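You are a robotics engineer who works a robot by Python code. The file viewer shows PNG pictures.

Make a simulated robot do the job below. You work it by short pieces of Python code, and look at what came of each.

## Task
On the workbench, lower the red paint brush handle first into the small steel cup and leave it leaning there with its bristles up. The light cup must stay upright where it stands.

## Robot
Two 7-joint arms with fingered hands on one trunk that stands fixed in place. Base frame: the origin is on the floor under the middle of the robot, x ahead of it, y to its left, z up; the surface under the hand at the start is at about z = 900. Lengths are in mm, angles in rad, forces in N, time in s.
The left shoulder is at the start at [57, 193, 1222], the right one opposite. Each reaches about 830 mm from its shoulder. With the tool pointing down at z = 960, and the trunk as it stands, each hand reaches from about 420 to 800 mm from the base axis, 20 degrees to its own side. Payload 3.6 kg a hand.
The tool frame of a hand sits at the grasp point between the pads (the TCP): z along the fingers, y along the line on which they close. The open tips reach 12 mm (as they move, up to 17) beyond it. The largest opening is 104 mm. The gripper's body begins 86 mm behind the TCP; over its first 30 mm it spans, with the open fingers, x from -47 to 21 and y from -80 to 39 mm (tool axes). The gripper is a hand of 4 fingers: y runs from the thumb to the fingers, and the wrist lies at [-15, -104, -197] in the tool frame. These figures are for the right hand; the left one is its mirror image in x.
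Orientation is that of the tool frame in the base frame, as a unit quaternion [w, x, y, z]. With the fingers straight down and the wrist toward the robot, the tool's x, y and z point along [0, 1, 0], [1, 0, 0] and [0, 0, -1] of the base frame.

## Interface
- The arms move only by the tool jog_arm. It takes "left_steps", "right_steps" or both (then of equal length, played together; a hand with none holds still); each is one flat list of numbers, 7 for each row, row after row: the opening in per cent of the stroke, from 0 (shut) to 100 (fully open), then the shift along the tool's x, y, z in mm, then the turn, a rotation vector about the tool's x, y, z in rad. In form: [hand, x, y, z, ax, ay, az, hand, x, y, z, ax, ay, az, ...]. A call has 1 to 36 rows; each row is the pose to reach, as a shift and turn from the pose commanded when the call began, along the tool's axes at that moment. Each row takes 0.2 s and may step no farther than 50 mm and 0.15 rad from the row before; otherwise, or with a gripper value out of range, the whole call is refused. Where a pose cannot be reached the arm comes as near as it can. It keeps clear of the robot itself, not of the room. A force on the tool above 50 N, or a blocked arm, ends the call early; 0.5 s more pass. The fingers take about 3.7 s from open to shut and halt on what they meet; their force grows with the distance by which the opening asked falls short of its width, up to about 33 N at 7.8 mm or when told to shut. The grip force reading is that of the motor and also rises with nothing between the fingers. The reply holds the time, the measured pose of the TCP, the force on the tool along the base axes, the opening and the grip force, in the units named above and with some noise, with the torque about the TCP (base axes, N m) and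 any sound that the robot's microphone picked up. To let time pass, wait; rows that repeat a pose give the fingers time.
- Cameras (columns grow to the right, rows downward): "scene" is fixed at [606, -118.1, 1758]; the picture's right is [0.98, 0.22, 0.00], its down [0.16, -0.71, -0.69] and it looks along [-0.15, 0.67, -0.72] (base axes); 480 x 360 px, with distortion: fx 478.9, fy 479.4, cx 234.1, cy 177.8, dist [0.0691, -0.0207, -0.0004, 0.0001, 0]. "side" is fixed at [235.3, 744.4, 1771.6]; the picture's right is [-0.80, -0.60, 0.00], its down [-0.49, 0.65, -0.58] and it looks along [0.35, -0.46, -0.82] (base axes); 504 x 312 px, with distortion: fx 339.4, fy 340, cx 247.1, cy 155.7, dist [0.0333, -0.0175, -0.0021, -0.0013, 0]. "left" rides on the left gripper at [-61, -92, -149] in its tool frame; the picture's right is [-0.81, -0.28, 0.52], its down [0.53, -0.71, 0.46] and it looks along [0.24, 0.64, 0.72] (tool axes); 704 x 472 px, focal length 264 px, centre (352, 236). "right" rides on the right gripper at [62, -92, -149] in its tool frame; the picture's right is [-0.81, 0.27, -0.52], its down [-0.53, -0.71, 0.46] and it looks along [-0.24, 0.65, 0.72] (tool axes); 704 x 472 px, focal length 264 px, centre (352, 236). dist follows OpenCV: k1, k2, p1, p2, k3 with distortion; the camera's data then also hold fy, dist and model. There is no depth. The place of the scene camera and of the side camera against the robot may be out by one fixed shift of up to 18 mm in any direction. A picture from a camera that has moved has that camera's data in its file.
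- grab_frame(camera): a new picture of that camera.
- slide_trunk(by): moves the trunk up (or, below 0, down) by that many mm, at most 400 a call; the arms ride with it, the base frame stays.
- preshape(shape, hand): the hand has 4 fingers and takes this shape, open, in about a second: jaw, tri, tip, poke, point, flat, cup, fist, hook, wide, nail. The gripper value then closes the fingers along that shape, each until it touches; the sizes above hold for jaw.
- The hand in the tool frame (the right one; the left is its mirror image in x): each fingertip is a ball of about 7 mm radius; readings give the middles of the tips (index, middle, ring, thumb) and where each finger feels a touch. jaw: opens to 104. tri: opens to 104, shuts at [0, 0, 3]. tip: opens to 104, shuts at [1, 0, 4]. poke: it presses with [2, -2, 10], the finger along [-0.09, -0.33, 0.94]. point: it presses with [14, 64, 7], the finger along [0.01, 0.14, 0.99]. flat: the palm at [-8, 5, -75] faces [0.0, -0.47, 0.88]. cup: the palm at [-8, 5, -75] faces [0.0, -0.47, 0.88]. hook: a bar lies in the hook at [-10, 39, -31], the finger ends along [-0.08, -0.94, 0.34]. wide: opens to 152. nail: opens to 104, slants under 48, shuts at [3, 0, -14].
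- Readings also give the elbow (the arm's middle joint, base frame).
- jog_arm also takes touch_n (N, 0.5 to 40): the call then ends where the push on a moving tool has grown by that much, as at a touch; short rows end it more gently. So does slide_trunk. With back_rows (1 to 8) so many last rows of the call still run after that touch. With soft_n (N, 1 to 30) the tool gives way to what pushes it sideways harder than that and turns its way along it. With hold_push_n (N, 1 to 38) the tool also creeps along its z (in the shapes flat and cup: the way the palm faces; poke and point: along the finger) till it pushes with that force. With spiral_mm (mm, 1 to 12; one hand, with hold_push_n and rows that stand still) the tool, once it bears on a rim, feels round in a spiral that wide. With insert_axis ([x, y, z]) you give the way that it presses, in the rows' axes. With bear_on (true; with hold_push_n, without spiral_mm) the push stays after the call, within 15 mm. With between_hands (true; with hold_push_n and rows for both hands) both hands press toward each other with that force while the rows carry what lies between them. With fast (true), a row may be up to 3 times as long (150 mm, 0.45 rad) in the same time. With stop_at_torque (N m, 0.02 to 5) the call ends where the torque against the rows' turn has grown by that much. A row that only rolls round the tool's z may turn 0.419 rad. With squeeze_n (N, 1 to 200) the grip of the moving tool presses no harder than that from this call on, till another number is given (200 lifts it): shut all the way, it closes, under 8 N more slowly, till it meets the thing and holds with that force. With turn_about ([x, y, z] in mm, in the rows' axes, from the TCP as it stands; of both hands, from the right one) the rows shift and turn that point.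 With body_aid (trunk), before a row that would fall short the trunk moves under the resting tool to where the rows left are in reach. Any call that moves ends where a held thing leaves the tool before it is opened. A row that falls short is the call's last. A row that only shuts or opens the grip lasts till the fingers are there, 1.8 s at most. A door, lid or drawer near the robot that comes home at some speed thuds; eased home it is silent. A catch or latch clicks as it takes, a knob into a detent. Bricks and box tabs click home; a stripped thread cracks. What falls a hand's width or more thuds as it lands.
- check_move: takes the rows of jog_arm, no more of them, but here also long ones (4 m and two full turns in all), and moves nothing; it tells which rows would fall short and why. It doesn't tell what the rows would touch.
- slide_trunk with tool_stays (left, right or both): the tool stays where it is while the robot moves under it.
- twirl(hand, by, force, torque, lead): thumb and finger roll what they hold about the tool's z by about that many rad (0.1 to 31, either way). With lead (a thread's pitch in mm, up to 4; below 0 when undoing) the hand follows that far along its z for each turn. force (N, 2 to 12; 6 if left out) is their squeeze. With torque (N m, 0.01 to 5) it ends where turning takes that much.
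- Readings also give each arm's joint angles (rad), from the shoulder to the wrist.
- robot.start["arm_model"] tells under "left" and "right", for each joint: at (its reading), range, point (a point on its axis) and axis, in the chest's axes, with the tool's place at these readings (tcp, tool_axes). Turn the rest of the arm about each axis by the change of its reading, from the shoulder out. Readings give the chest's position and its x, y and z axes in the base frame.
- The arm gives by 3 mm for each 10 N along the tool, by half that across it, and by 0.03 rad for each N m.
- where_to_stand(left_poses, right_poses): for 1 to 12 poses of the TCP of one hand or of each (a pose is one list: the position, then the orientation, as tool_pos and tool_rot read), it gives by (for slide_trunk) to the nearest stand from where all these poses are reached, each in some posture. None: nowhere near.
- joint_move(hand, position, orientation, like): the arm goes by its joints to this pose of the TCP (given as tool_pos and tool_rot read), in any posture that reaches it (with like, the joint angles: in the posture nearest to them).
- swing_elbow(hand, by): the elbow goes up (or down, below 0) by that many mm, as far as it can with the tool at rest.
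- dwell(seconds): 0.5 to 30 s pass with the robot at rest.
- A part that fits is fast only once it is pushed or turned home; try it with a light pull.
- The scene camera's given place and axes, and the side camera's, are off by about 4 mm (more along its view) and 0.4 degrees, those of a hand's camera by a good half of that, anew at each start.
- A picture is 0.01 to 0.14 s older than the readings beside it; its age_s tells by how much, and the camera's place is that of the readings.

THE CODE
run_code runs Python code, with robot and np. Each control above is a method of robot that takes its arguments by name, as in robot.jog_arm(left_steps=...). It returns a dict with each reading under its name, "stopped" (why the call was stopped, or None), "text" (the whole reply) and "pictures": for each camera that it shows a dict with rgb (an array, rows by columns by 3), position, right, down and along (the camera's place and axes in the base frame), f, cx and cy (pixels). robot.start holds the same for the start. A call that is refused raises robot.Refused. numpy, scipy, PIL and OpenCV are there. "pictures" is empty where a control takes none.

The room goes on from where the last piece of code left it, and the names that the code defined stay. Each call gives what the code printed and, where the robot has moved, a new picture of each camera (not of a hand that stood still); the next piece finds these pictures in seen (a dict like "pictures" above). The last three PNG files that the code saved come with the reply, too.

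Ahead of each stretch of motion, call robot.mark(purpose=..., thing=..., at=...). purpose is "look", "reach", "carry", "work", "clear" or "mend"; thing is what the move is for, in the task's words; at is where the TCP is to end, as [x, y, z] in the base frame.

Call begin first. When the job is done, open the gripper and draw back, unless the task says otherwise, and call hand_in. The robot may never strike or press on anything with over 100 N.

Request:
begin()

```text
The code runs in /workdir/runs/start0.
time: 0.0
left_tool_pos: [288.2, 442.9, 1229.8]
left_tool_rot: [0.0, 0.708, 0.707, 0.001]
left_contact_force: [1.0, 0.5, -0.3]
left_moment: [-0.02, 0.01, -0.01]
left_opening: 103.5
left_grip_force: 0.0
left_shape: jaw
left_fingertips: [[-6.5, 57.9, 2.7], [10.7, 59.1, 3.9], [28.3, 60.6, -0.2], [-0.1, -58.4, 2.4]]
left_joint angles: [-0.51, 1.326, 1.861, 2.059, 1.712, -1.838, 0.262]
left_elbow: [12.4, 503.1, 1196.7]
right_tool_pos: [485.0, 8.6, 1239.4]
right_tool_rot: [-0.001, 0.707, 0.707, 0.0]
right_contact_force: [-0.1, -1.0, -0.9]
right_moment: [0.01, 0.02, 0.01]
right_opening: 103.7
right_grip_force: 0.1
right_shape: jaw
right_fingertips: [[5.5, 58.4, 2.5], [-10.8, 58.9, 4.3], [-27.4, 58.8, 0.3], [0.8, -58.6, 2.2]]
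right_joint angles: [2.4, 0.37, -1.374, 1.747, -1.754, 1.719, -1.799]
right_elbow: [326.1, -277.9, 1352.8]
trunk travel left (down, up): [-451.0, 85.0]
chest position: [39.3, -1.2, 1228.3]
chest axes: [[0.92, 0.0, -0.392], [0.0, 1.0, 0.0], [0.392, 0.0, 0.92]]
at 0 s; pictures: scene, right, left, side
```

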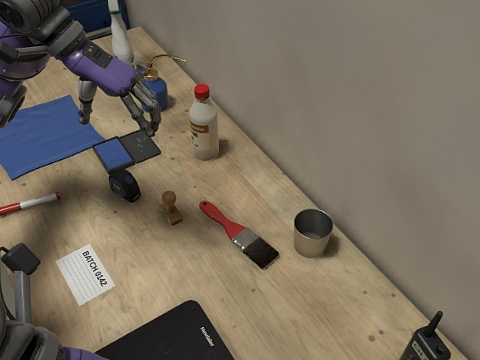

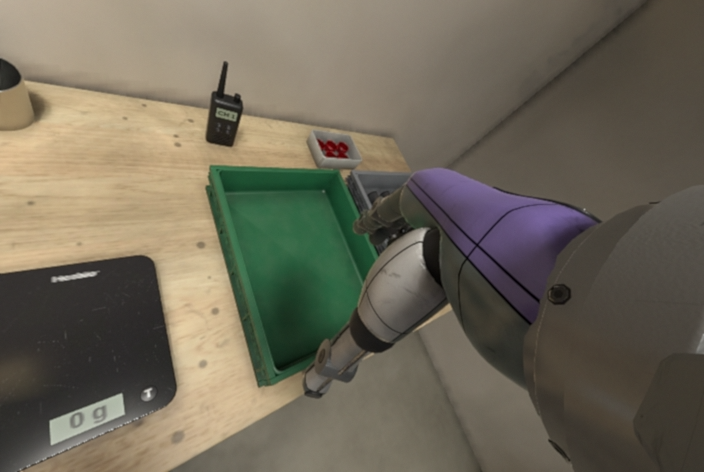

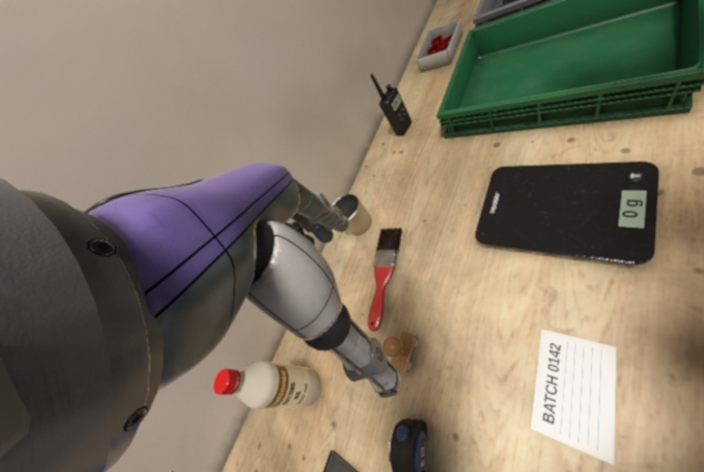

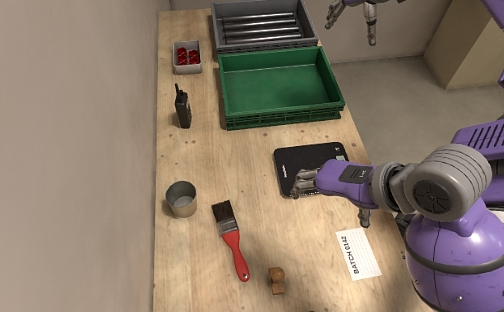

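```python
from PIL import Image
import cv2
S=robot.start
print(S.keys())
for k,p in S['pictures'].items():
    print(k,{a:(b if a!='rgb' else b.shape) for a,b in p.items()})
print(S['arm_model'])
def crop(p,box,sc,name):
    im=Image.fromarray(p['rgb'] if isinstance(p,dict) else p).crop(box)
    im=im.resize((im.width*sc,im.height*sc),Image.BICUBIC); im.save(name)
P=S['pictures']
crop(P['scene'],(180,180,360,290),6,'a.png')
crop(P['side'],(150,170,300,300),7,'b.png')
crop(P['left'],(310,180,440,350),6,'c.png')
```

```text
dict_keys(['stopped', 'text', 'time', 'left_tool_pos', 'left_tool_rot', 'left_contact_force', 'left_moment', 'left_opening', 'left_grip_force', 'left_shape', 'left_fingertips', 'left_joint angles', 'left_elbow', 'right_tool_pos', 'right_tool_rot', 'right_contact_force', 'right_moment', 'right_opening', 'right_grip_force', 'right_shape', 'right_fingertips', 'right_joint angles', 'right_elbow', 'trunk travel left (down, up)', 'chest position', 'chest axes', 'pictures', 'arm_model'])
scene {'position': array([ 606. , -118.1, 1758. ]), 'right': array([0.9753, 0.2208, 0.    ]), 'down': array([ 0.1599, -0.7065, -0.6894]), 'along': array([-0.1522,  0.6724, -0.7243]), 'f': 478.9, 'cx': 234.1, 'cy': 177.8, 'fy': 479.4, 'dist': array([ 0.0691, -0.0207, -0.0004,  0.0001,  0.    ]), 'model': 'radial', 'age_s': 0.069, 'rgb': (360, 480, 3)}
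right {'position': array([ 391.6,   70.4, 1390.1]), 'right': array([ 0.2748, -0.8105,  0.5172]), 'down': array([-0.714 , -0.5324, -0.4548]), 'along': array([ 0.644 , -0.2444, -0.725 ]), 'f': 263.6, 'cx': 352.0, 'cy': 236.0, 'age_s': 0.016, 'rgb': (472, 704, 3)}
left {'position': array([ 195.9,  380.4, 1378.1]), 'right': array([-0.2768, -0.809 , -0.5186]), 'down': array([-0.7127,  0.5348, -0.4539]), 'along': array([ 0.6445,  0.244 , -0.7246]), 'f': 263.6, 'cx': 352.0, 'cy': 236.0, 'age_s': 0.034, 'rgb': (472, 704, 3)}
side {'position': array([ 235.3,  744.4, 1771.6]), 'right': array([-0.797, -0.604,  0.   ]), 'down': array([-0.4936,  0.6513, -0.5763]), 'along': array([ 0.3481, -0.4593, -0.8172]), 'f': 339.4, 'cx': 247.1, 'cy': 155.7, 'fy': 340.0, 'dist': array([ 0.0333, -0.0175, -0.0021, -0.0013,  0.    ]), 'model': 'radial', 'age_s': 0.045, 'rgb': (312, 504, 3)}
{'left': {'at': [-0.50894, 1.32575, 1.85965, 2.05966, 1.71234, -1.83818, 0.2611], 'range': [[-1.15192, 2.96706], [-0.40143, 2.56563], [-2.56563, 2.56563], [0.03491, 2.51327], [-2.86234, 2.86234], [-2.00713, 2.00713], [-3.00197, 3.00197]], 'point': [[20.0, 124.6, 0.0], [20.0, 192.6, 0.0], [8.9, 283.4, -19.8], [-10.9, 502.1, -38.4], [10.6, 507.2, 55.7], [56.7, 458.1, 239.6], [104.4, 458.2, 212.2]], 'axis': [[0.0, -1.0, 0.0], [0.8733, 0.0, -0.4872], [0.1182, -0.9701, 0.2119], [0.9718, 0.0691, -0.2256], [-0.2358, 0.2503, -0.939], [-0.1288, -0.9658, -0.2251], [-0.8667, -0.0007, 0.4988]], 'slides': [False, False, False, False, False, False, False], 'tcp': [230.1, 443.3, 99.1], 'tool_axes': [[0.0, 1.0, 0.0013], [0.92, -0.0005, 0.392], [0.392, 0.0012, -0.92]]}, 'right': {'at': [2.39983, 0.36966, -1.37305, 1.74673, -1.75423, 1.71967, -1.79856], 'range': [[-1.15192, 2.96706], [-0.40143, 2.56563], [-2.56563, 2.56563], [0.03491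, 2.51327], [-2.86234, 2.86234], [-2.00713, 2.00713], [-3.00197, 3.00197]], 'point': [[20.0, -124.6, 0.0], [20.0, -192.6, 0.0], [79.0, -226.4, 64.3], [219.3, -278.7, 226.0], [236.3, -195.6, 272.4], [232.9, -6.9, 324.7], [280.6, -6.9, 297.3]], 'axis': [[0.0, -1.0, 0.0], [0.7373, 0.0, -0.6756], [0.63, -0.3613, 0.6874], [-0.7708, -0.1831, 0.6102], [-0.0172, 0.9634, 0.2674], [-0.4856, 0.2258, -0.8445], [0.8669, -0.0001, -0.4984]], 'slides': [False, False, False, False, False, False, False], 'tcp': [406.4, 8.1, 184.3], 'tool_axes': [[0.0, 1.0, -0.0001], [0.9198, 0.0, 0.3924], [0.3924, -0.0001, -0.9198]]}}
at 0 s; pictures: a.png, b.png, c.png
```

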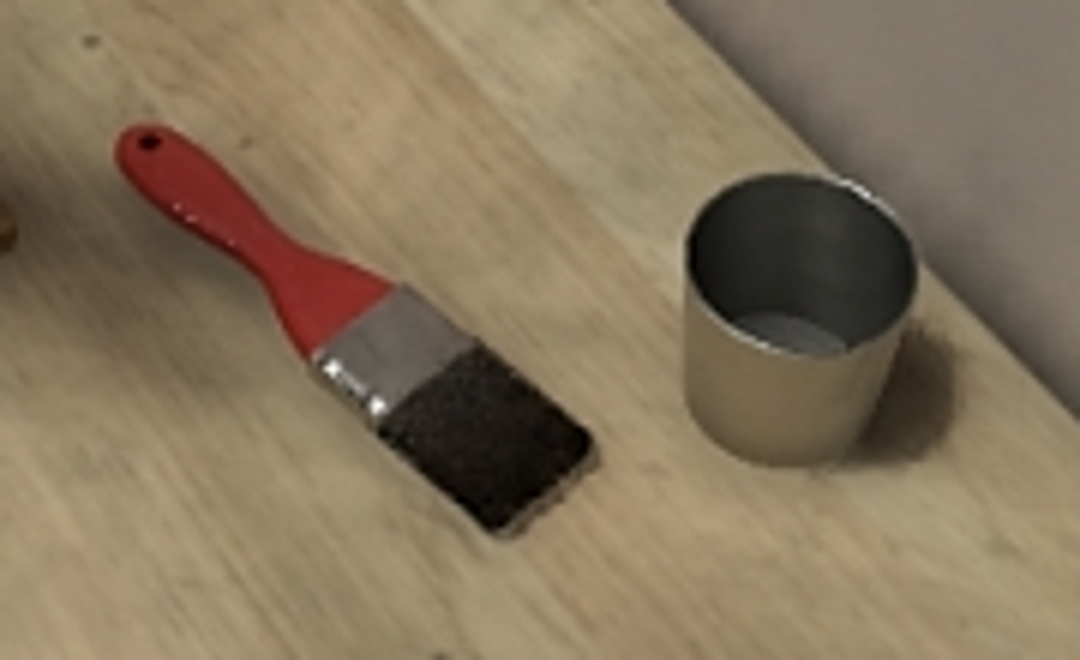

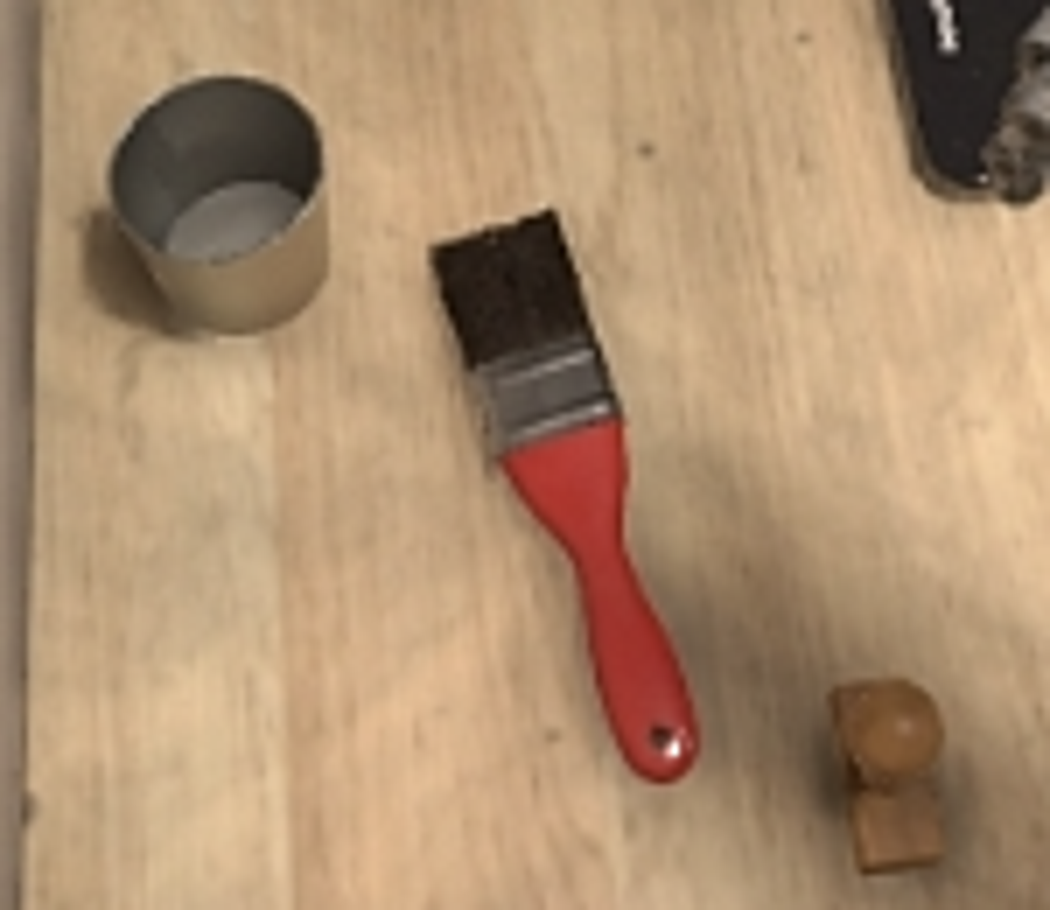

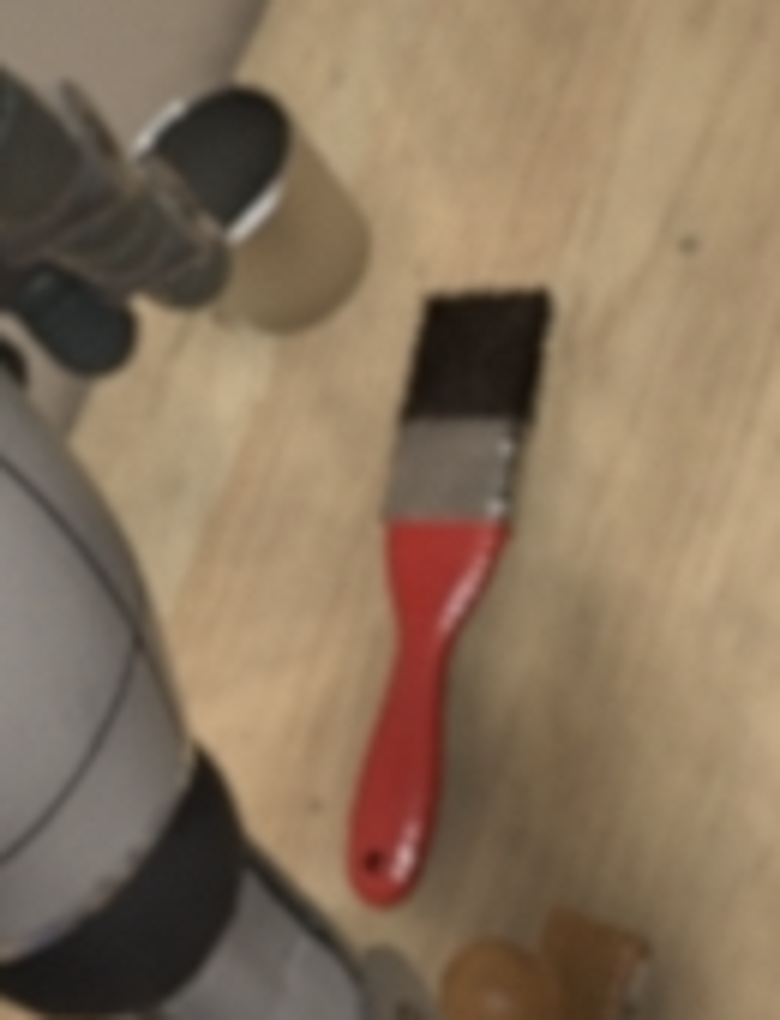

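```python
from scipy.spatial.transform import Rotation as Rot
from scipy.optimize import least_squares
np.set_printoptions(precision=2,suppress=True,linewidth=160)
def ray(p,u,v):
    fy=p.get('fy',p['f'])
    if 'dist' in p:
        K=np.array([[p['f'],0,p['cx']],[0,fy,p['cy']],[0,0,1]])
        x,y=cv2.undistortPoints(np.array([[[u,v]]],float),K,np.array(p['dist']))[0,0]
    else: x,y=(u-p['cx'])/p['f'],(v-p['cy'])/fy
    d=x*np.array(p['right'])+y*np.array(p['down'])+np.array(p['along'])
    return np.array(p['position'],float),d/np.linalg.norm(d)
def proj(p,X):
    X=np.atleast_2d(X)-p['position']
    z=X@p['along'];x=X@p['right']/z;y=X@p['down']/z
    if 'dist' in p:
        k1,k2,p1,p2,k3=p['dist'];r=x*x+y*y;g=1+k1*r+k2*r*r+k3*r**3
        x,y=x*g+2*p1*x*y+p2*(r+2*x*x),y*g+p1*(r+2*y*y)+2*p2*x*y
    return np.stack([p['f']*x+p['cx'],p.get('fy',p['f'])*y+p['cy']],-1)
def onz(p,u,v,z):
    o,d=ray(p,u,v);return o+d*(z-o[2])/d[2]
def tri(obs):
    A=np.zeros((3,3));b=np.zeros(3)
    for p,u,v in obs:
        o,d=ray(p,u,v);M=np.eye(3)-np.outer(d,d);A+=M;b+=M@o
    X=np.linalg.solve(A,b)
    return X,[ (proj(p,X)[0]-[u,v]).round(1).tolist() for p,u,v in obs]
sc=lambda x,y:(P['scene'],180+x/6-.5,180+y/6-.5)
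si=lambda x,y:(P['side'],150+x/7-.5,170+y/7-.5)
le=lambda x,y:(P['left'],310+x/6-.5,180+y/6-.5)
pts={'hole':[sc(149,141),si(661,738),le(374,861)],
'fer_far':[sc(400,286),si(500,458),le(386,520)],
'fer_near':[sc(312,354),si(618,415),le(508,522)],
'br_far':[sc(594,435),si(432,247),le(428,295)],
'br_near':[sc(497,530),si(553,210),le(549,290)],
'knot1':[sc(440,658),si(646,150),le(688,243)],
'knot2':[sc(246,142),si(553,736),le(316,804)]}
for k,o in pts.items():
    print(k,tri(o),tri(o[:2]))
    print('    ',[onz(*q,900 if 'knot' in k else 912) for q in o])
f=robot.grab_frame(camera='left'); print(f.keys())
```

```text
hole (array([385.21, 557.2 , 931.61]), [[0.6, 0.1], [0.5, -0.2], [-0.4, 0.5]]) (array([384.84, 557.87, 931.5 ]), [[0.5, -0.1], [0.4, 0.1]])
     [array([378.63, 573.31, 912.  ]), array([389.34, 553.96, 912.  ]), array([394.12, 563.92, 912.  ])]
fer_far (array([492.59, 512.17, 929.79]), [[1.1, 0.2], [1.2, 0.4], [-0.8, -0.1]]) (array([492.81, 512.73, 931.06]), [[1.2, -0.3], [1.0, 0.3]])
     [array([487.71, 525.78, 912.  ]), array([501.36, 508.45, 912.  ]), array([503.04, 515.88, 912.  ])]
fer_near (array([467.58, 473.6 , 931.2 ]), [[0.5, 0.5], [1.1, 0.6], [-1.2, -0.7]]) (array([468.34, 474.02, 933.52]), [[0.9, -0.2], [0.7, 0.2]])
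     [array([462.9 , 488.46, 912.  ]), array([476.29, 467.81, 912.  ]), array([476.49, 476.03, 912.  ])]
br_far (array([569.64, 463.13, 929.29]), [[0.3, 0.4], [0.7, 0.9], [-0.8, -0.9]]) (array([570.32, 462.87, 932.29]), [[0.7, -0.2], [0.5, 0.2]])
     [array([568.04, 476.29, 912.  ]), array([579.98, 456.55, 912.  ]), array([580.36, 465.67, 912.  ])]
br_near (array([543.43, 421.72, 925.94]), [[0.4, -0.2], [0.4, 1.1], [0.2, -1.4]]) (array([544.24, 420.17, 928.46]), [[0.7, -0.2], [0.5, 0.2]])
     [array([541.68, 430.09, 912.  ]), array([551.73, 414.31, 912.  ]), array([551.21, 424.9 , 912.  ])]
knot1 (array([533.54, 373.78, 918.38]), [[0.5, -0.1], [0.5, 0.9], [-0.0, -1.0]]) (array([534.18, 372.86, 920.55]), [[0.7, -0.2], [0.5, 0.1]])
     [array([531.09, 384.19, 900.  ]), array([542.83, 364.37, 900.  ]), array([544.62, 374.73, 900.  ])]
knot2 (array([418.17, 576.17, 917.41]), [[0.6, 0.2], [0.6, -0.2], [-0.6, 0.5]]) (array([417.82, 577.09, 917.64]), [[0.6, -0.1], [0.5, 0.1]])
     [array([412.66, 591.01, 900.  ]), array([422.87, 574.14, 900.  ]), array([426.92, 581.88, 900.  ])]
dict_keys(['stopped', 'text', 'taken', 'pictures'])
at 0 s; pictures: none, as the robot has not moved
```

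```python
def avg(cam,n=8):
    fs=[robot.grab_frame(camera=cam)['pictures'][cam] for _ in range(n)]
    p=dict(fs[-1]);p['rgb']=np.mean([f['rgb'] for f in fs],0).round().astype(np.uint8)
    for k in('position','right','down','along'): p[k]=np.mean([f[k] for f in fs],0)
    return p
A={c:avg(c) for c in('scene','side','left','right')}
def ortho(p,z,x0=150,x1=850,y0=-100,y1=800,s=1):
    xs=np.arange(x0,x1,s);ys=np.arange(y1,y0,-s)
    X,Y=np.meshgrid(xs,ys);uv=proj(p,np.stack([X.ravel(),Y.ravel(),np.full(X.size,z)],-1)).astype(np.float32)
    return cv2.remap(p['rgb'],uv[:,0].reshape(X.shape),uv[:,1].reshape(X.shape),cv2.INTER_CUBIC)
O={c:ortho(A[c],917) for c in A}
Image.fromarray(np.hstack([O['scene'],O['side']])).save('a.png')
Image.fromarray(np.hstack([O['left'],O['right']])).save('b.png')
for c in A: print(c,A[c]['position'],A[c]['along'])
```

```text
scene [ 606.  -118.1 1758. ] [-0.15  0.67 -0.72]
side [ 235.3  744.4 1771.6] [ 0.35 -0.46 -0.82]
left [ 195.9  380.4 1378.1] [ 0.64  0.24 -0.72]
right [ 391.6   70.4 1390.1] [ 0.64 -0.24 -0.72]
at 0 s; pictures: a.png, b.png
```

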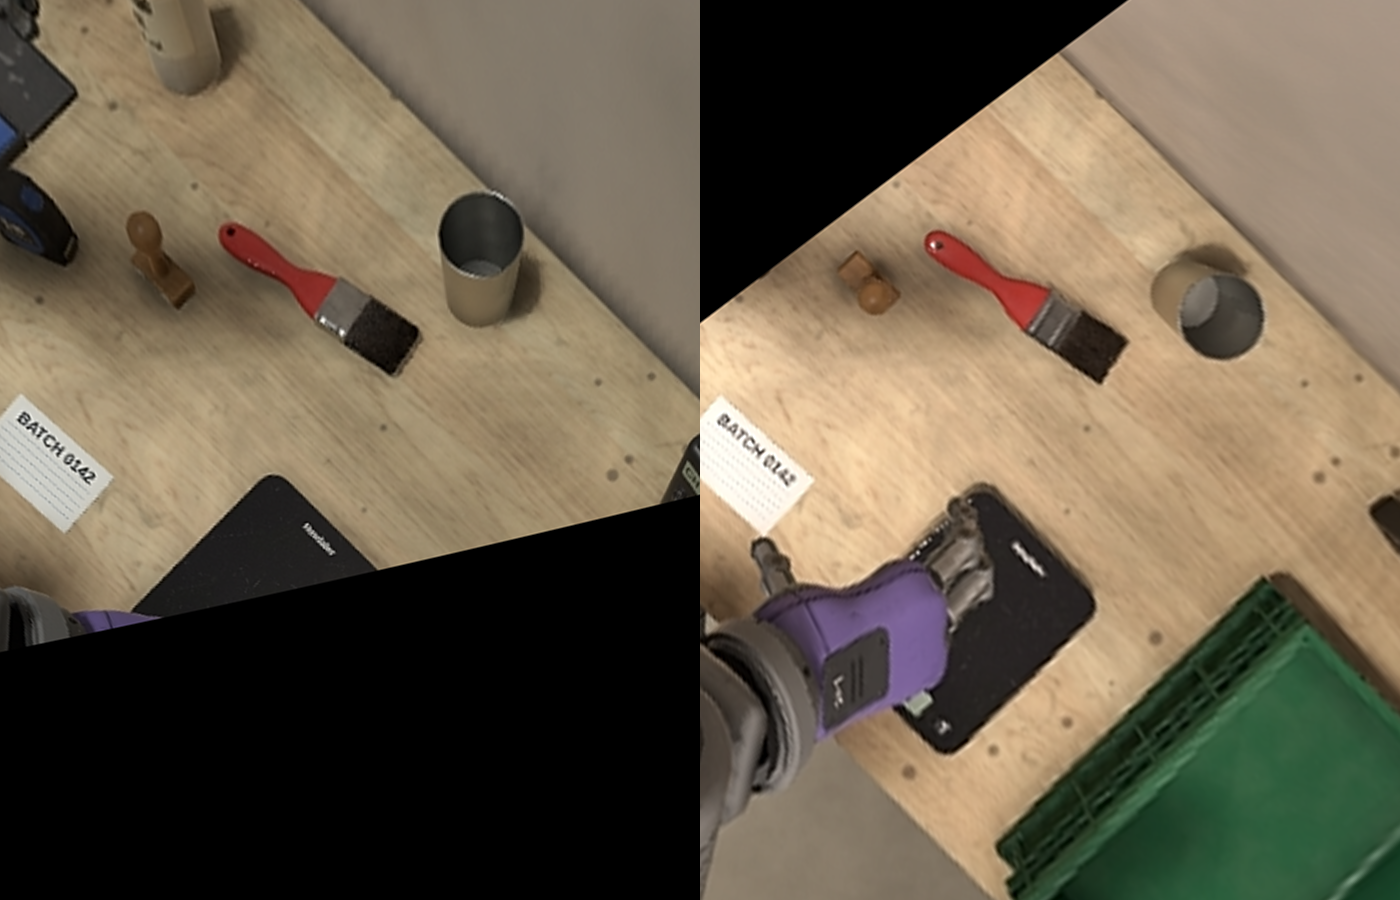

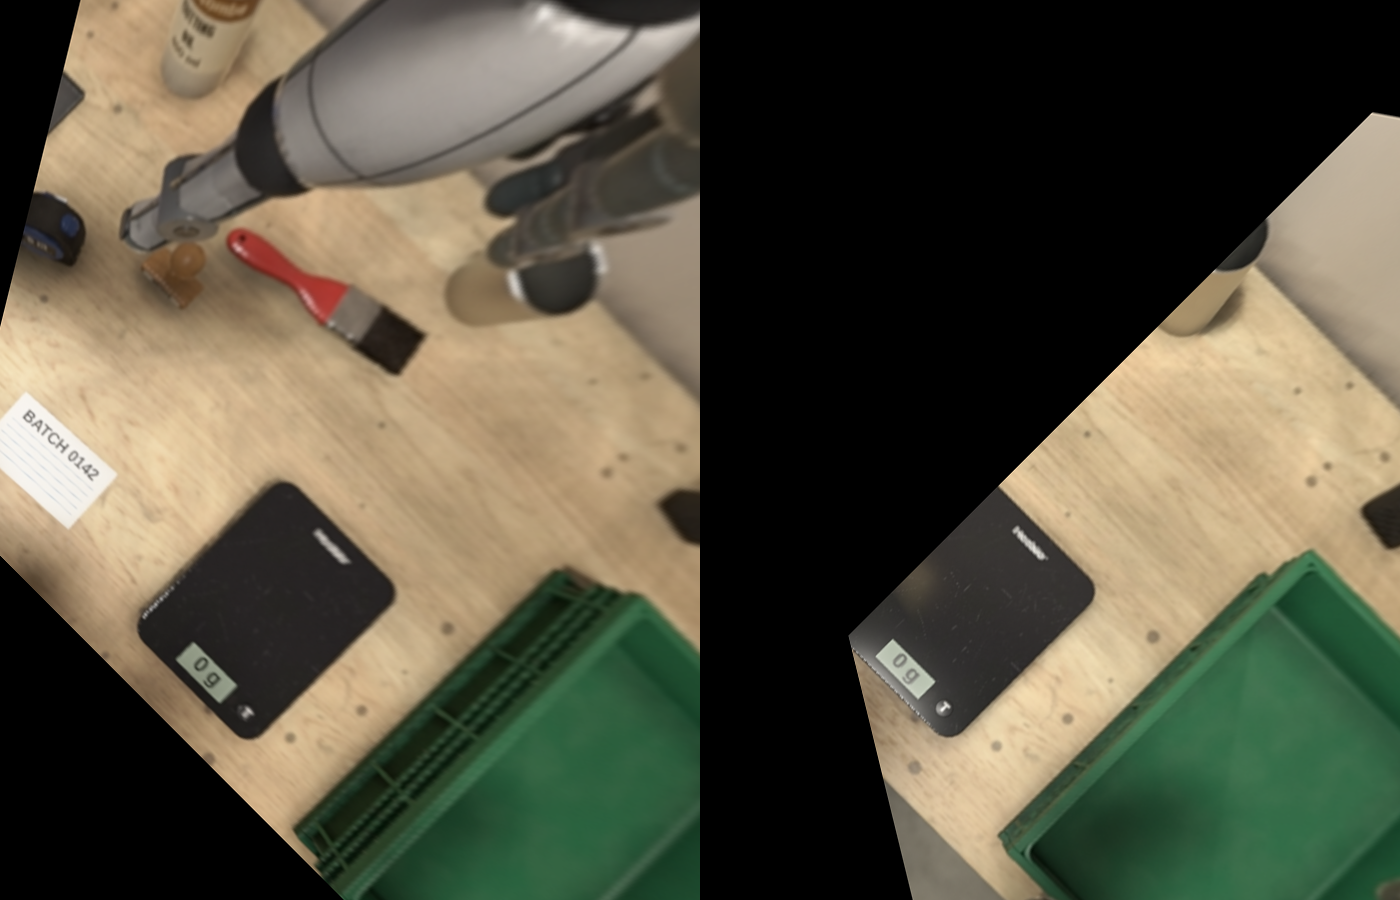

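```python
K={1:dict(scene=(384,427),side=(386,428),left=(381,425),right=(387,434)),
2:dict(scene=(194,186),side=(196,184)),
3:dict(scene=(598,382),side=(604,383),left=(593,381),right=(597,390)),
4:dict(scene=(651,376),side=(658,378),left=(645,376),right=(649,385)),
5:dict(scene=(612,475),side=(619,477),left=(606,472),right=(611,481)),
6:dict(scene=(629,459),side=(635,461),left=(623,457),right=(627,466)),
7:dict(side=(455,638),left=(447,628),right=(453,636)),
8:dict(side=(366,722),left=(361,710),right=(367,718)),
9:dict(side=(293,750),left=(290,737),right=(296,746)),
10:dict(scene=(39,299),left=(44,298)),
11:dict(scene=(112,105),left=(117,108)),
12:dict(side=(368,510),left=(362,505),right=(367,514))}
from scipy.ndimage import gaussian_filter as gf
G={c:(lambda g:gf(g,8)-gf(g,2))(O[c].astype(float).mean(2)) for c in O}
obs=[]
for k,d in K.items():
    for c,(x,y) in d.items():
        w=G[c][y-7:y+8,x-7:x+8];w=np.clip(w-0.5*w.max(),0,None)
        yy,xx=np.mgrid[y-7:y+8,x-7:x+8];x2,y2=(w*xx).sum()/w.sum(),(w*yy).sum()/w.sum()
        obs.append((k,c,proj(A[c],np.array([150+x2,800-y2,917.]))[0]))
cams=list(A)
def adj(p,dt,dr):
    q=dict(p);R=Rot.from_rotvec(dr).as_matrix()
    q['position']=p['position']+dt
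    for a in('right','down','along'):q[a]=R@p[a]
    return q
def unpack(x):
    z=x[0];sh=x[1:4];C={}
    for i,c in enumerate(cams):
        v=x[4+6*i:10+6*i];C[c]=adj(A[c],v[:3]+(sh if c in('scene','side') else 0),v[3:])
    return z,sh,C,x[28:].reshape(-1,2)
def res(x):
    z,sh,C,XY=unpack(x);r=[]
    for k,c,uv in obs:r+=list((proj(C[c],np.r_[XY[k-1],z])[0]-uv)/0.3)
    r+=list(sh/8)
    for i,c in enumerate(cams):
        v=x[4+6*i:10+6*i];s=1 if c in('scene','side') else .6
        r+=list(v[:3]/(2.8*s))+list(v[3:]/(0.0045*s))
    return np.array(r)
x0=np.r_[917,np.zeros(27),np.array([[150+list(d.values())[0][0],800-list(d.values())[0][1]] for d in K.values()]).ravel()]
sol=least_squares(res,x0,x_scale='jac');zt,sh,C,XY=unpack(sol.x)
cov=np.linalg.inv(sol.jac.T@sol.jac);sd=np.sqrt(np.diag(cov))
print(zt,sh,sd[:4],sol.cost);print(sol.x[4:28].reshape(4,6)*[1,1,1,57,57,57]);print(XY,sd[28:32])
sc=lambda x,y:(C['scene'],180+x/6-.5,180+y/6-.5)
si=lambda x,y:(C['side'],150+x/7-.5,170+y/7-.5)
le=lambda x,y:(C['left'],310+x/6-.5,180+y/6-.5)
pts={'hole':[sc(149,141),si(661,738),le(374,861)],
'fer_far':[sc(400,286),si(500,458),le(386,520)],
'fer_near':[sc(312,354),si(618,415),le(508,522)],
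'fer2_far':[sc(478,340),si(474,372),le(402,420)],
'fer2_near':[sc(382,422),si(596,340),le(528,420)],
'br_far':[sc(594,435),si(432,247),le(428,295)],
'br_near':[sc(497,530),si(553,210),le(549,290)]}
for k,o in pts.items(): print(k,tri(o))
crop(A['scene'],(180,180,360,290),6,'a.png')
crop(A['side'],(150,170,300,300),7,'b.png')
crop(A['left'],(310,180,440,350),6,'c.png')
```

```text
903.341775907548 [ 11.27  -3.02 -10.98] [2.72 3.14 2.85 3.71] 24.810061669051297
[[-0.39 -1.33  2.64  0.21  0.24 -0.05]
 [ 1.77  0.96 -3.99  0.23  0.41 -0.1 ]
 [ 0.06 -0.01  0.15  0.04  0.1   0.09]
 [-0.56  0.15  0.34  0.04  0.02  0.06]]
[[540.22 375.7 ]
 [346.91 623.7 ]
 [756.48 420.37]
 [809.96 426.  ]
 [770.89 327.16]
 [787.46 342.95]
 [608.07 167.13]
 [520.02  82.67]
 [446.64  54.11]
 [192.62 505.67]
 [267.46 701.6 ]
 [520.21 292.73]] [1.89 1.67 1.66 2.38]
hole (array([390.4 , 560.95, 920.73]), [[0.1, 0.0], [0.3, 0.4], [-0.1, -0.5]])
fer_far (array([498.58, 515.42, 918.4 ]), [[0.6, 0.1], [0.7, 0.3], [-0.4, -0.2]])
fer_near (array([473.55, 476.64, 919.22]), [[0.1, 0.6], [0.7, 0.5], [-1.0, -0.6]])
fer2_far (array([529.72, 495.42, 920.09]), [[-0.1, 0.3], [0.1, -0.3], [-0.5, 0.3]])
fer2_near (array([502.93, 455.68, 916.44]), [[-0.1, 0.4], [0.0, -0.6], [-0.6, 0.7]])
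br_far (array([576.12, 465.86, 917.57]), [[-0.2, 0.3], [0.1, 0.3], [-0.4, -0.4]])
br_near (array([549.9 , 424.2 , 913.67]), [[-0.0, -0.2], [-0.1, 0.5], [0.3, -0.7]])
at 0 s; pictures: a.png, b.png, c.png
```

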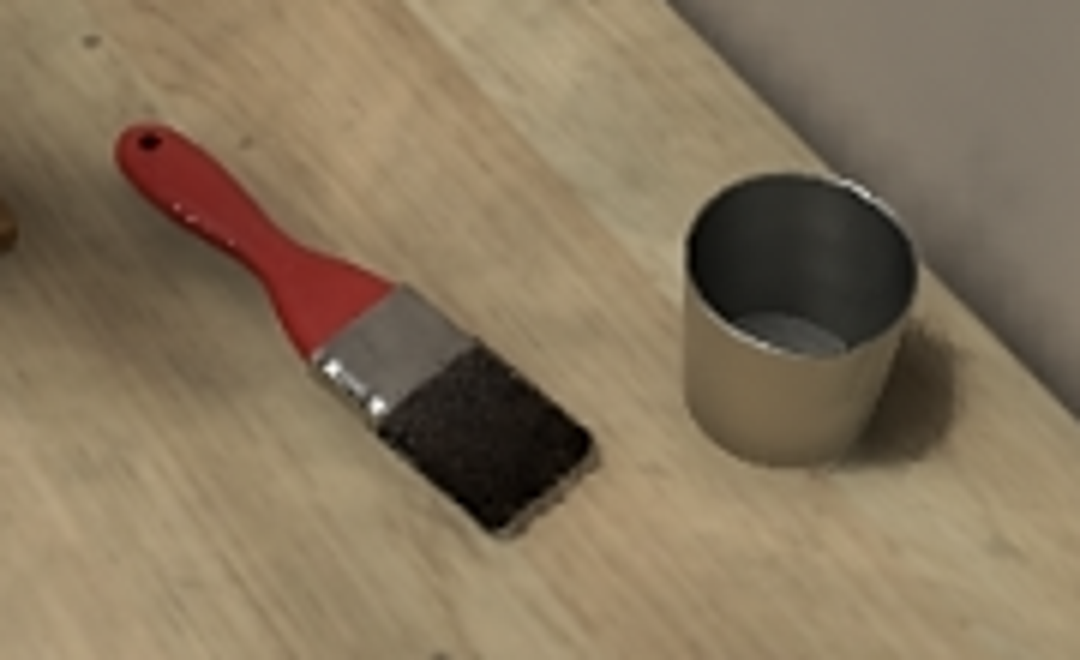

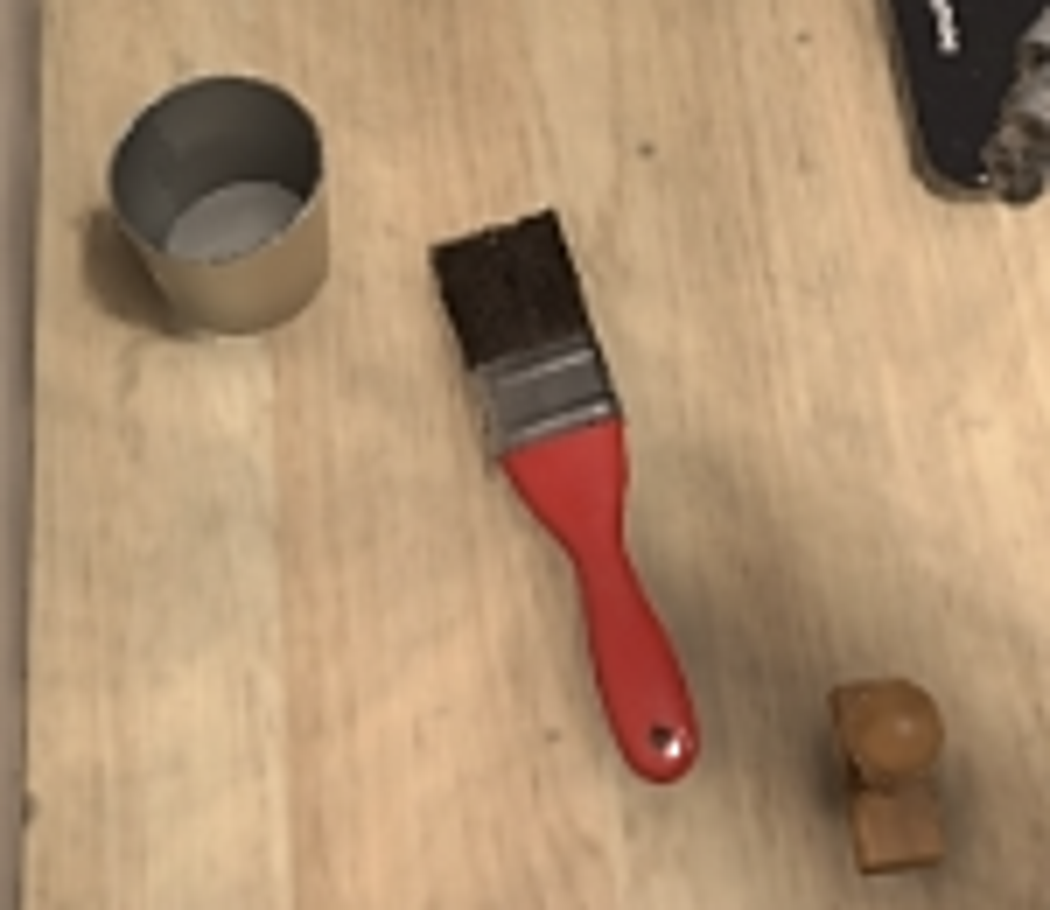

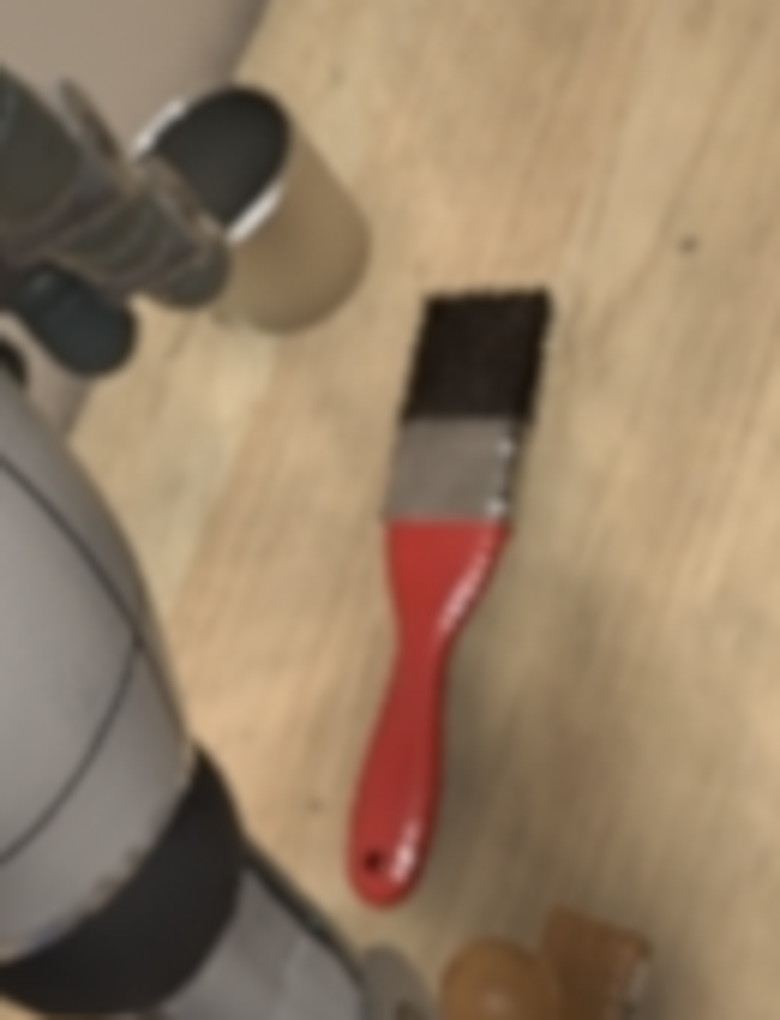

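```python
rim=[sc(688,255),sc(710,205),sc(750,180),sc(800,173),sc(860,188),sc(905,228),sc(918,272),sc(895,325),sc(850,351),sc(800,356),sc(750,340),sc(705,300),
si(110,180),si(130,125),si(170,90),si(230,75),si(290,95),si(323,155),si(305,210),si(260,250),si(200,263),si(140,240),
le(240,87),le(280,108),le(290,145),le(275,195),le(240,235),le(175,110),le(140,150)]
base=[sc(690,405),sc(725,447),sc(785,467),sc(835,458),si(230,335),si(280,325),si(320,285),le(370,245),le(345,298),le(290,332),le(255,325)]
def fitc(pts,z=None):
    def r(x):
        zz=x[3] if z is None else z
        return [np.hypot(*(onz(*q,zz)[:2]-x[:2]))-x[2] for q in pts]
    s=least_squares(r,[635,505,38,980]);return s.x,np.round(s.fun,1)
print(fitc(rim));print(fitc(base,zt))
o=[ortho(C[c],914,360,700,400,600,1/3) for c in('scene','side','left')]
Image.fromarray(np.vstack(o)).save('a.png')
# wall
for uv in[(370,85),(530,235),(690,390)]:
    q=proj(A['scene'],np.array([150+uv[0],800-uv[1],917.]))[0];print(onz(C['scene'],*q,zt))
print('bottle',tri([(C['scene'],202,89),(C['left'],221,381)]),'stamp',tri([(C['scene'],168.5,197),(C['left'],391.5,346),(C['side'],277,273.5)]))
print('antenna',tri([(C['scene'],440,312),(C['left'],372,74),(C['right'],225,62)]))
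```

```text
(array([637.24, 509.39,  38.81, 978.49]), array([-0.2, -0.6,  0.1,  0.8,  1.6,  0.9,  0. , -0.3,  0.3,  1. ,  0.3, -0.7, -0.3, -0. ,  0.9,  1.5,  1.1,  0.6, -0.6, -0.5, -0.8, -1.3, -2. , -2.3, -1.1,
        0.9,  1.9, -0.5, -0.6]))
(array([637.72, 509.85,  32.26, 980.  ]), array([ 0.8, -0.1, -0.2,  0.3, -0.5, -0. ,  0.3, -0.1, -1. ,  0.3,  0.2]))
[527.14 722.56 903.34]
[688.57 569.82 903.34]
[849.51 412.48 903.34]
bottle (array([ 344.95,  742.14, 1101.95]), [[0.1, -0.4], [0.6, -0.1]]) stamp (array([323.04, 523.21, 967.35]), [[0.5, -0.3], [0.2, -1.2], [0.7, 0.8]])
antenna (array([ 834.93,  294.77, 1085.69]), [[-0.6, -0.1], [-0.6, 0.0], [0.7, 0.6]])
at 0 s; pictures: a.png
```

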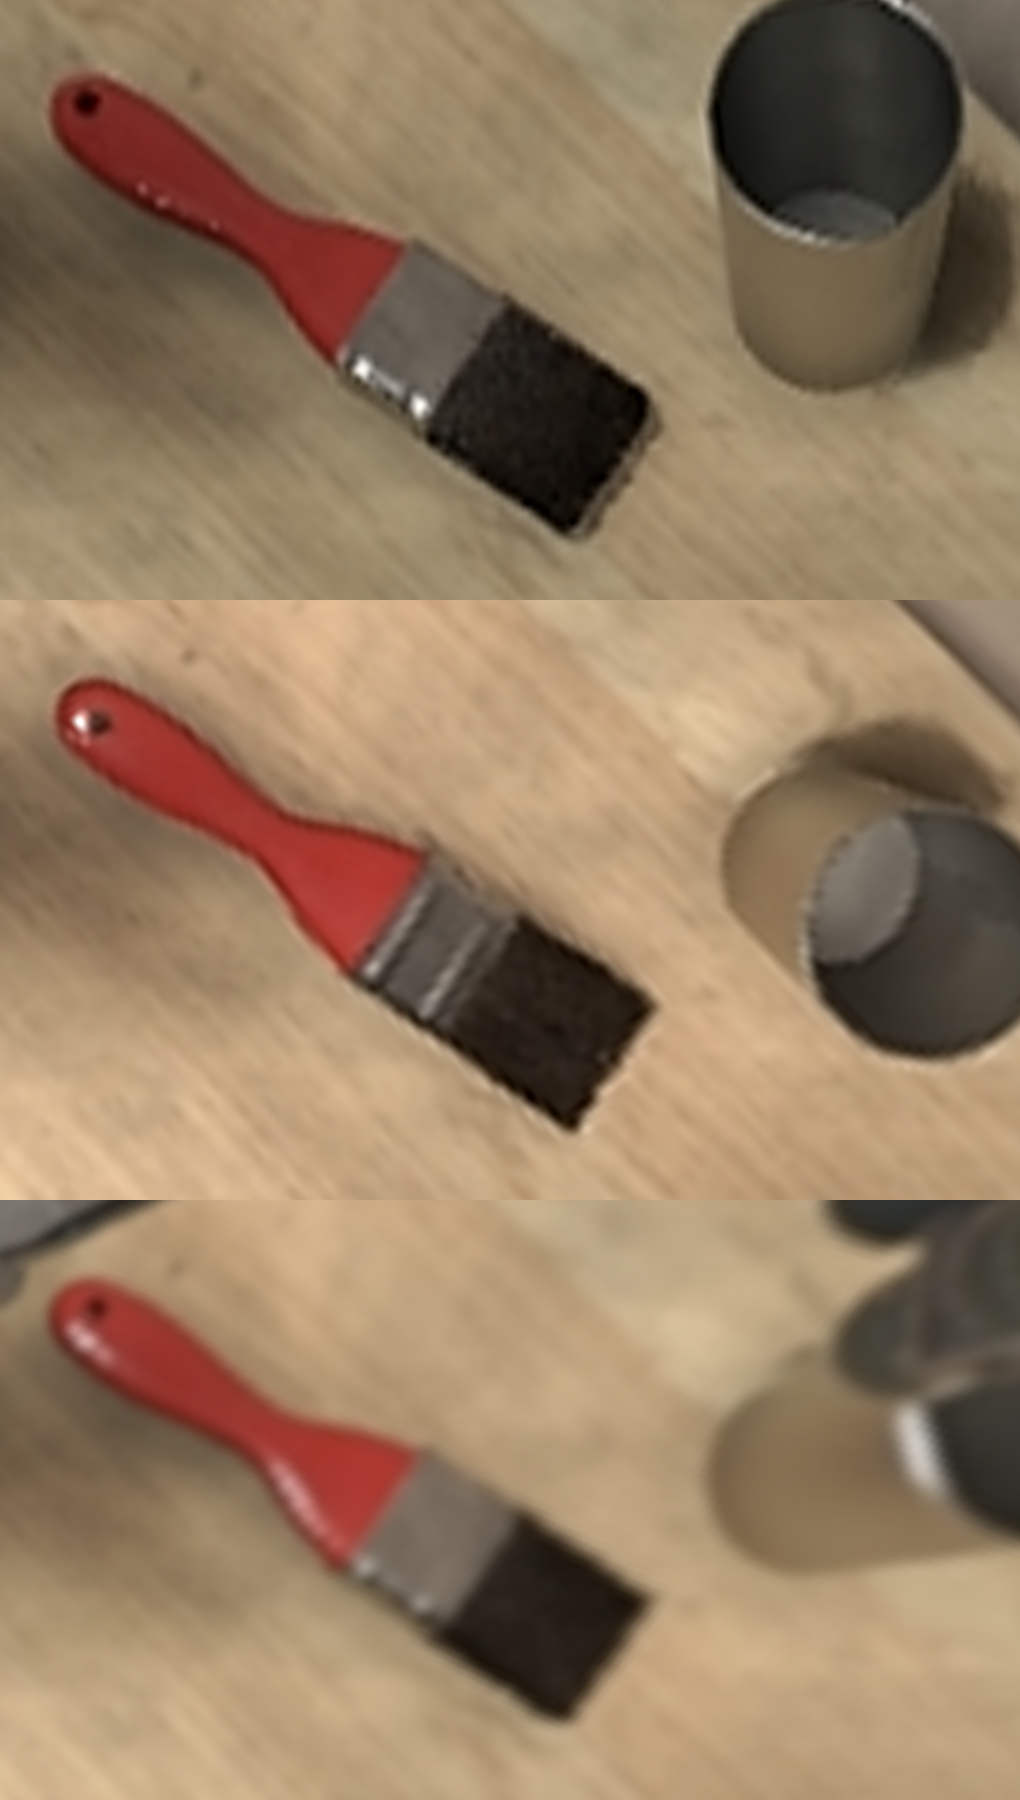

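```python
from scipy.spatial.transform import Slerp
def q2R(q): return Rot.from_quat([q[1],q[2],q[3],q[0]]).as_matrix()
def R2q(R): q=Rot.from_matrix(R).as_quat();return [q[3],q[0],q[1],q[2]]
def pose(r): return np.array(r['left_tool_pos'],float),q2R(r['left_tool_rot'])
def rows(cur,lst):
    p0,R0=cur;o=[]
    for g,p,R in lst:o+=[float(g),*(R0.T@(p-p0)).tolist(),*Rot.from_matrix(R0.T@R).as_rotvec().tolist()]
    return o
def slerp(R0,R1,t): return R0@Rot.from_rotvec(t*Rot.from_matrix(R0.T@R1).as_rotvec()).as_matrix()
ss=lambda t:(lambda t:t*t*(3-2*t))(np.clip(t,0,1))
Z=np.array([0,0,1.])
def toolR(az,elev):
    u=np.array([np.cos(az),np.sin(az),0]);a=u*np.cos(elev)+Z*np.sin(elev)
    y=np.cross(Z,u);x=-a;return np.stack([x,y,np.cross(x,y)],1)
def show(r):
    print('\n'.join(l for l in r['text'].split('\n') if not l.startswith('right')));print('stopped',r.get('stopped'))
az0=np.arctan2(-.558,.830);Rg=toolR(az0,0);pg=np.array([503.,484.5,918])
cup=np.array([637.5,509.6,zt])
cur=pose(S)
for azd in(-44,-55,-65):
    az=np.radians(azd);u=np.array([np.cos(az),np.sin(az),0]);Rp=toolR(az,np.radians(54))
    pp=cup-27*u+5*Z-Rp[:,0]*148-Rp[:,2]*8
    L=[(70,pg+80*Z,Rg),(70,pg,Rg),(45,pg+80*Z,Rg),(45,pp+100*Z+35*u,Rp),(45,pp,Rp),(65,pp-100*Rp[:,2],Rp)]
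    print(azd,pp,robot.check_move(left_steps=rows(cur,L))['text'])
```

```text
-44 [ 676.    472.42 1032.78] every row is in reach
left fingertips at the last pose, as now bent (base frame): [[663.0, 567.0, 1095.0], [657.0, 574.0, 1081.0], [648.0, 584.0, 1069.0], [579.0, 486.0, 1091.0]]
-55 [ 668.2   465.76 1032.78] every row is in reach
left fingertips at the last pose, as now bent (base frame): [[673.0, 561.0, 1095.0], [669.0, 569.0, 1081.0], [662.0, 581.0, 1069.0], [575.0, 498.0, 1091.0]]
-65 [ 660.12  461.09 1032.78] left hand would fall short: row 5, 6 (row 5: joint 1, 5 at its end (1 is at the shoulder); short by 22.0 mm and 0.0 rad; the last pose is in reach with the trunk moved by -50.0 mm; with body_aid the robot looks for a place from which the rows are in reach)
left fingertips at the last pose, as now bent (base frame): [[682.0, 554.0, 1095.0], [679.0, 563.0, 1081.0], [674.0, 575.0, 1069.0], [574.0, 509.0, 1091.0]]
at 0 s; pictures: scene, side
```

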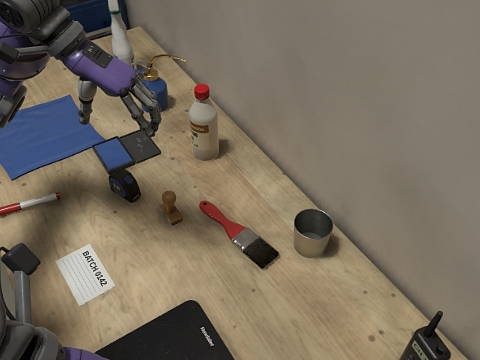

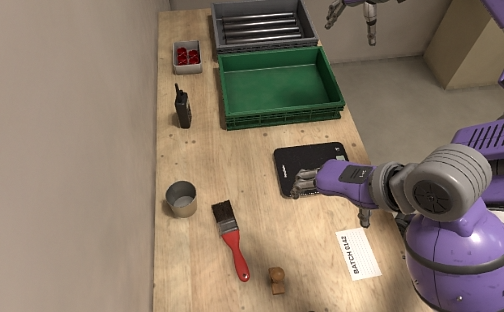

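```python
pre=pg+55*Z
robot.mark(purpose='reach',thing='red paint brush',at=pg.tolist())
r=robot.preshape(shape='tri',hand='left');show(r)
cur=pose(r);n=16;L=[]
for i in range(1,n+1):
    t=ss(i/n);c=np.r_[pre[:2],pre[2]+110]
    p=(1-t)**2*cur[0]+2*t*(1-t)*c+t*t*pre
    L.append((100-30*i/n,p,slerp(cur[1],Rg,t)))
r=robot.jog_arm(left_steps=rows(cur,L));show(r)
```

```text
time: 0.9
left_tool_pos: [288.2, 442.9, 1229.8]
left_tool_rot: [0.0, 0.708, 0.707, 0.001]
left_contact_force: [-0.3, 0.1, 0.5]
left_moment: [-0.01, -0.02, 0.02]
left_opening: 102.0
left_grip_force: 0.0
left_shape: tri
left_fingertips: [[-9.2, 57.4, 3.4], [8.8, 58.5, 3.5], [24.9, -7.6, -51.0], [-0.1, -58.4, 2.4]]
left_joint angles: [-0.51, 1.326, 1.861, 2.059, 1.712, -1.838, 0.262]
left_elbow: [12.4, 503.1, 1196.7]
trunk travel left (down, up): [-451.0, 85.0]
chest position: [39.3, -1.2, 1228.3]
chest axes: [[0.92, 0.0, -0.392], [0.0, 1.0, 0.0], [0.392, 0.0, 0.92]]
stopped None
time: 4.6
left_tool_pos: [503.5, 485.5, 975.3]
left_tool_rot: [-0.001, 0.29, 0.957, 0.001]
left_contact_force: [0.1, 0.8, -0.1]
left_moment: [-0.01, 0.0, 0.01]
left_opening: 70.2
left_grip_force: 0.1
left_shape: tri
left_fingertips: [[-9.1, 43.7, 4.5], [8.8, 40.9, 3.8], [25.0, -6.2, -56.1], [-0.4, -40.3, 2.3]]
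left_joint angles: [-0.871, 1.84, 1.047, 1.721, 0.944, -1.262, 1.564]
left_elbow: [164.4, 485.7, 1241.7]
left joints allow a turn about the tool's z of: [2.443, -1.92]
trunk travel left (down, up): [-451.0, 85.0]
chest position: [37.2, 0.3, 1231.1]
chest axes: [[0.9207, 0.0, -0.3903], [0.0, 1.0, 0.0], [0.3903, 0.0, 0.9207]]
stopped None
at 5 s; pictures: scene, left, side
```

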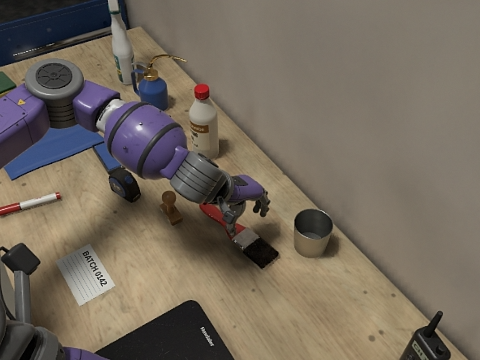

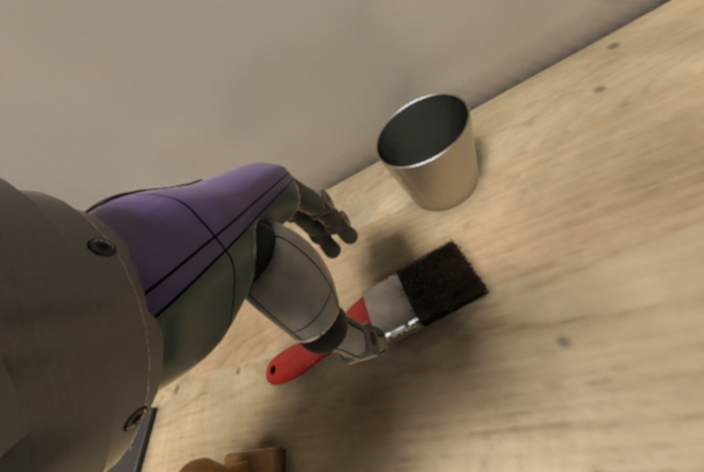

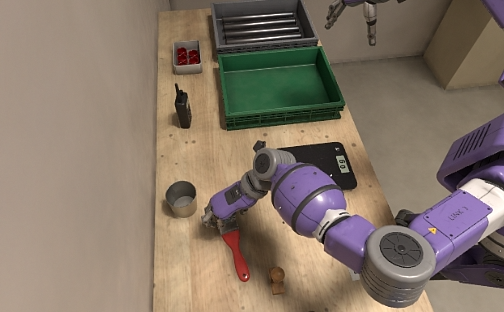

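```python
cmd=(pre,Rg);r1=r
B={c:avg(c,6) for c in('left','scene','side')}
print(B['left']['position'],r['pictures']['left']['position'])
from PIL import ImageDraw
def over(p,box,s,name,curves=(),dots=()):
    im=Image.fromarray(p['rgb']).crop(box);im=im.resize((im.width*s,im.height*s),Image.BICUBIC);d=ImageDraw.Draw(im)
    T=lambda X:(proj(p,X)+.5-box[:2])*s
    for c in curves:d.line([tuple(q) for q in T(np.array(c))],fill=(0,255,0),width=1)
    for X in dots:
        x,y=T(np.array(X))[0];d.ellipse([x-3,y-3,x+3,y+3],outline=(0,255,255))
    im.save(name)
def circ(c,r,z): t=np.linspace(0,2*np.pi,60);return np.stack([c[0]+r*np.cos(t),c[1]+r*np.sin(t),0*t+z],1)
bp={k:tri(o)[0] for k,o in pts.items()}
dots=list(bp.values())+[np.r_[q,zt] for q in XY]
over(B['left'],(250,220,590,400),4,'a.png',dots=dots)
over(B['left'],(360,30,640,230),5,'b.png',curves=[circ(cup,38.8,978.5),circ(cup,32.3,zt)],dots=dots)
```

```text
Traceback (most recent call last):
  File "code8", line 4, in <module>
    print(B['left']['position'],r['pictures']['left']['position'])
                                ~~~~~~~~~~~~~^^^^^^^^
KeyError: 'left'
at 5 s; pictures: none, as the robot has not moved
```

```python
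print(B['left']['position'],seen['left']['position'])
from PIL import ImageDraw
def over(p,box,s,name,curves=(),dots=()):
    im=Image.fromarray(p['rgb']).crop(box);im=im.resize((im.width*s,im.height*s),Image.BICUBIC);d=ImageDraw.Draw(im)
    T=lambda X:(proj(p,X)+.5-box[:2])*s
    for c in curves:d.line([tuple(q) for q in T(np.array(c))],fill=(0,255,0),width=1)
    for X in dots:
        x,y=T(np.array(X))[0];d.ellipse([x-3,y-3,x+3,y+3],outline=(0,255,255))
    im.save(name)
def circ(c,r,z): t=np.linspace(0,2*np.pi,60);return np.stack([c[0]+r*np.cos(t),c[1]+r*np.sin(t),0*t+z],1)
bp={k:tri(o)[0] for k,o in pts.items()}
dots=list(bp.values())+[np.r_[q,zt] for q in XY]
over(B['left'],(250,220,590,400),4,'a.png',dots=dots)
over(B['left'],(360,30,640,230),5,'b.png',curves=[circ(cup,38.8,978.5),circ(cup,32.3,zt)],dots=dots)
```

```text
[ 503.5  372.7 1124.5] [ 503.5  372.7 1124.5]
at 5 s; pictures: a.png, b.png
```

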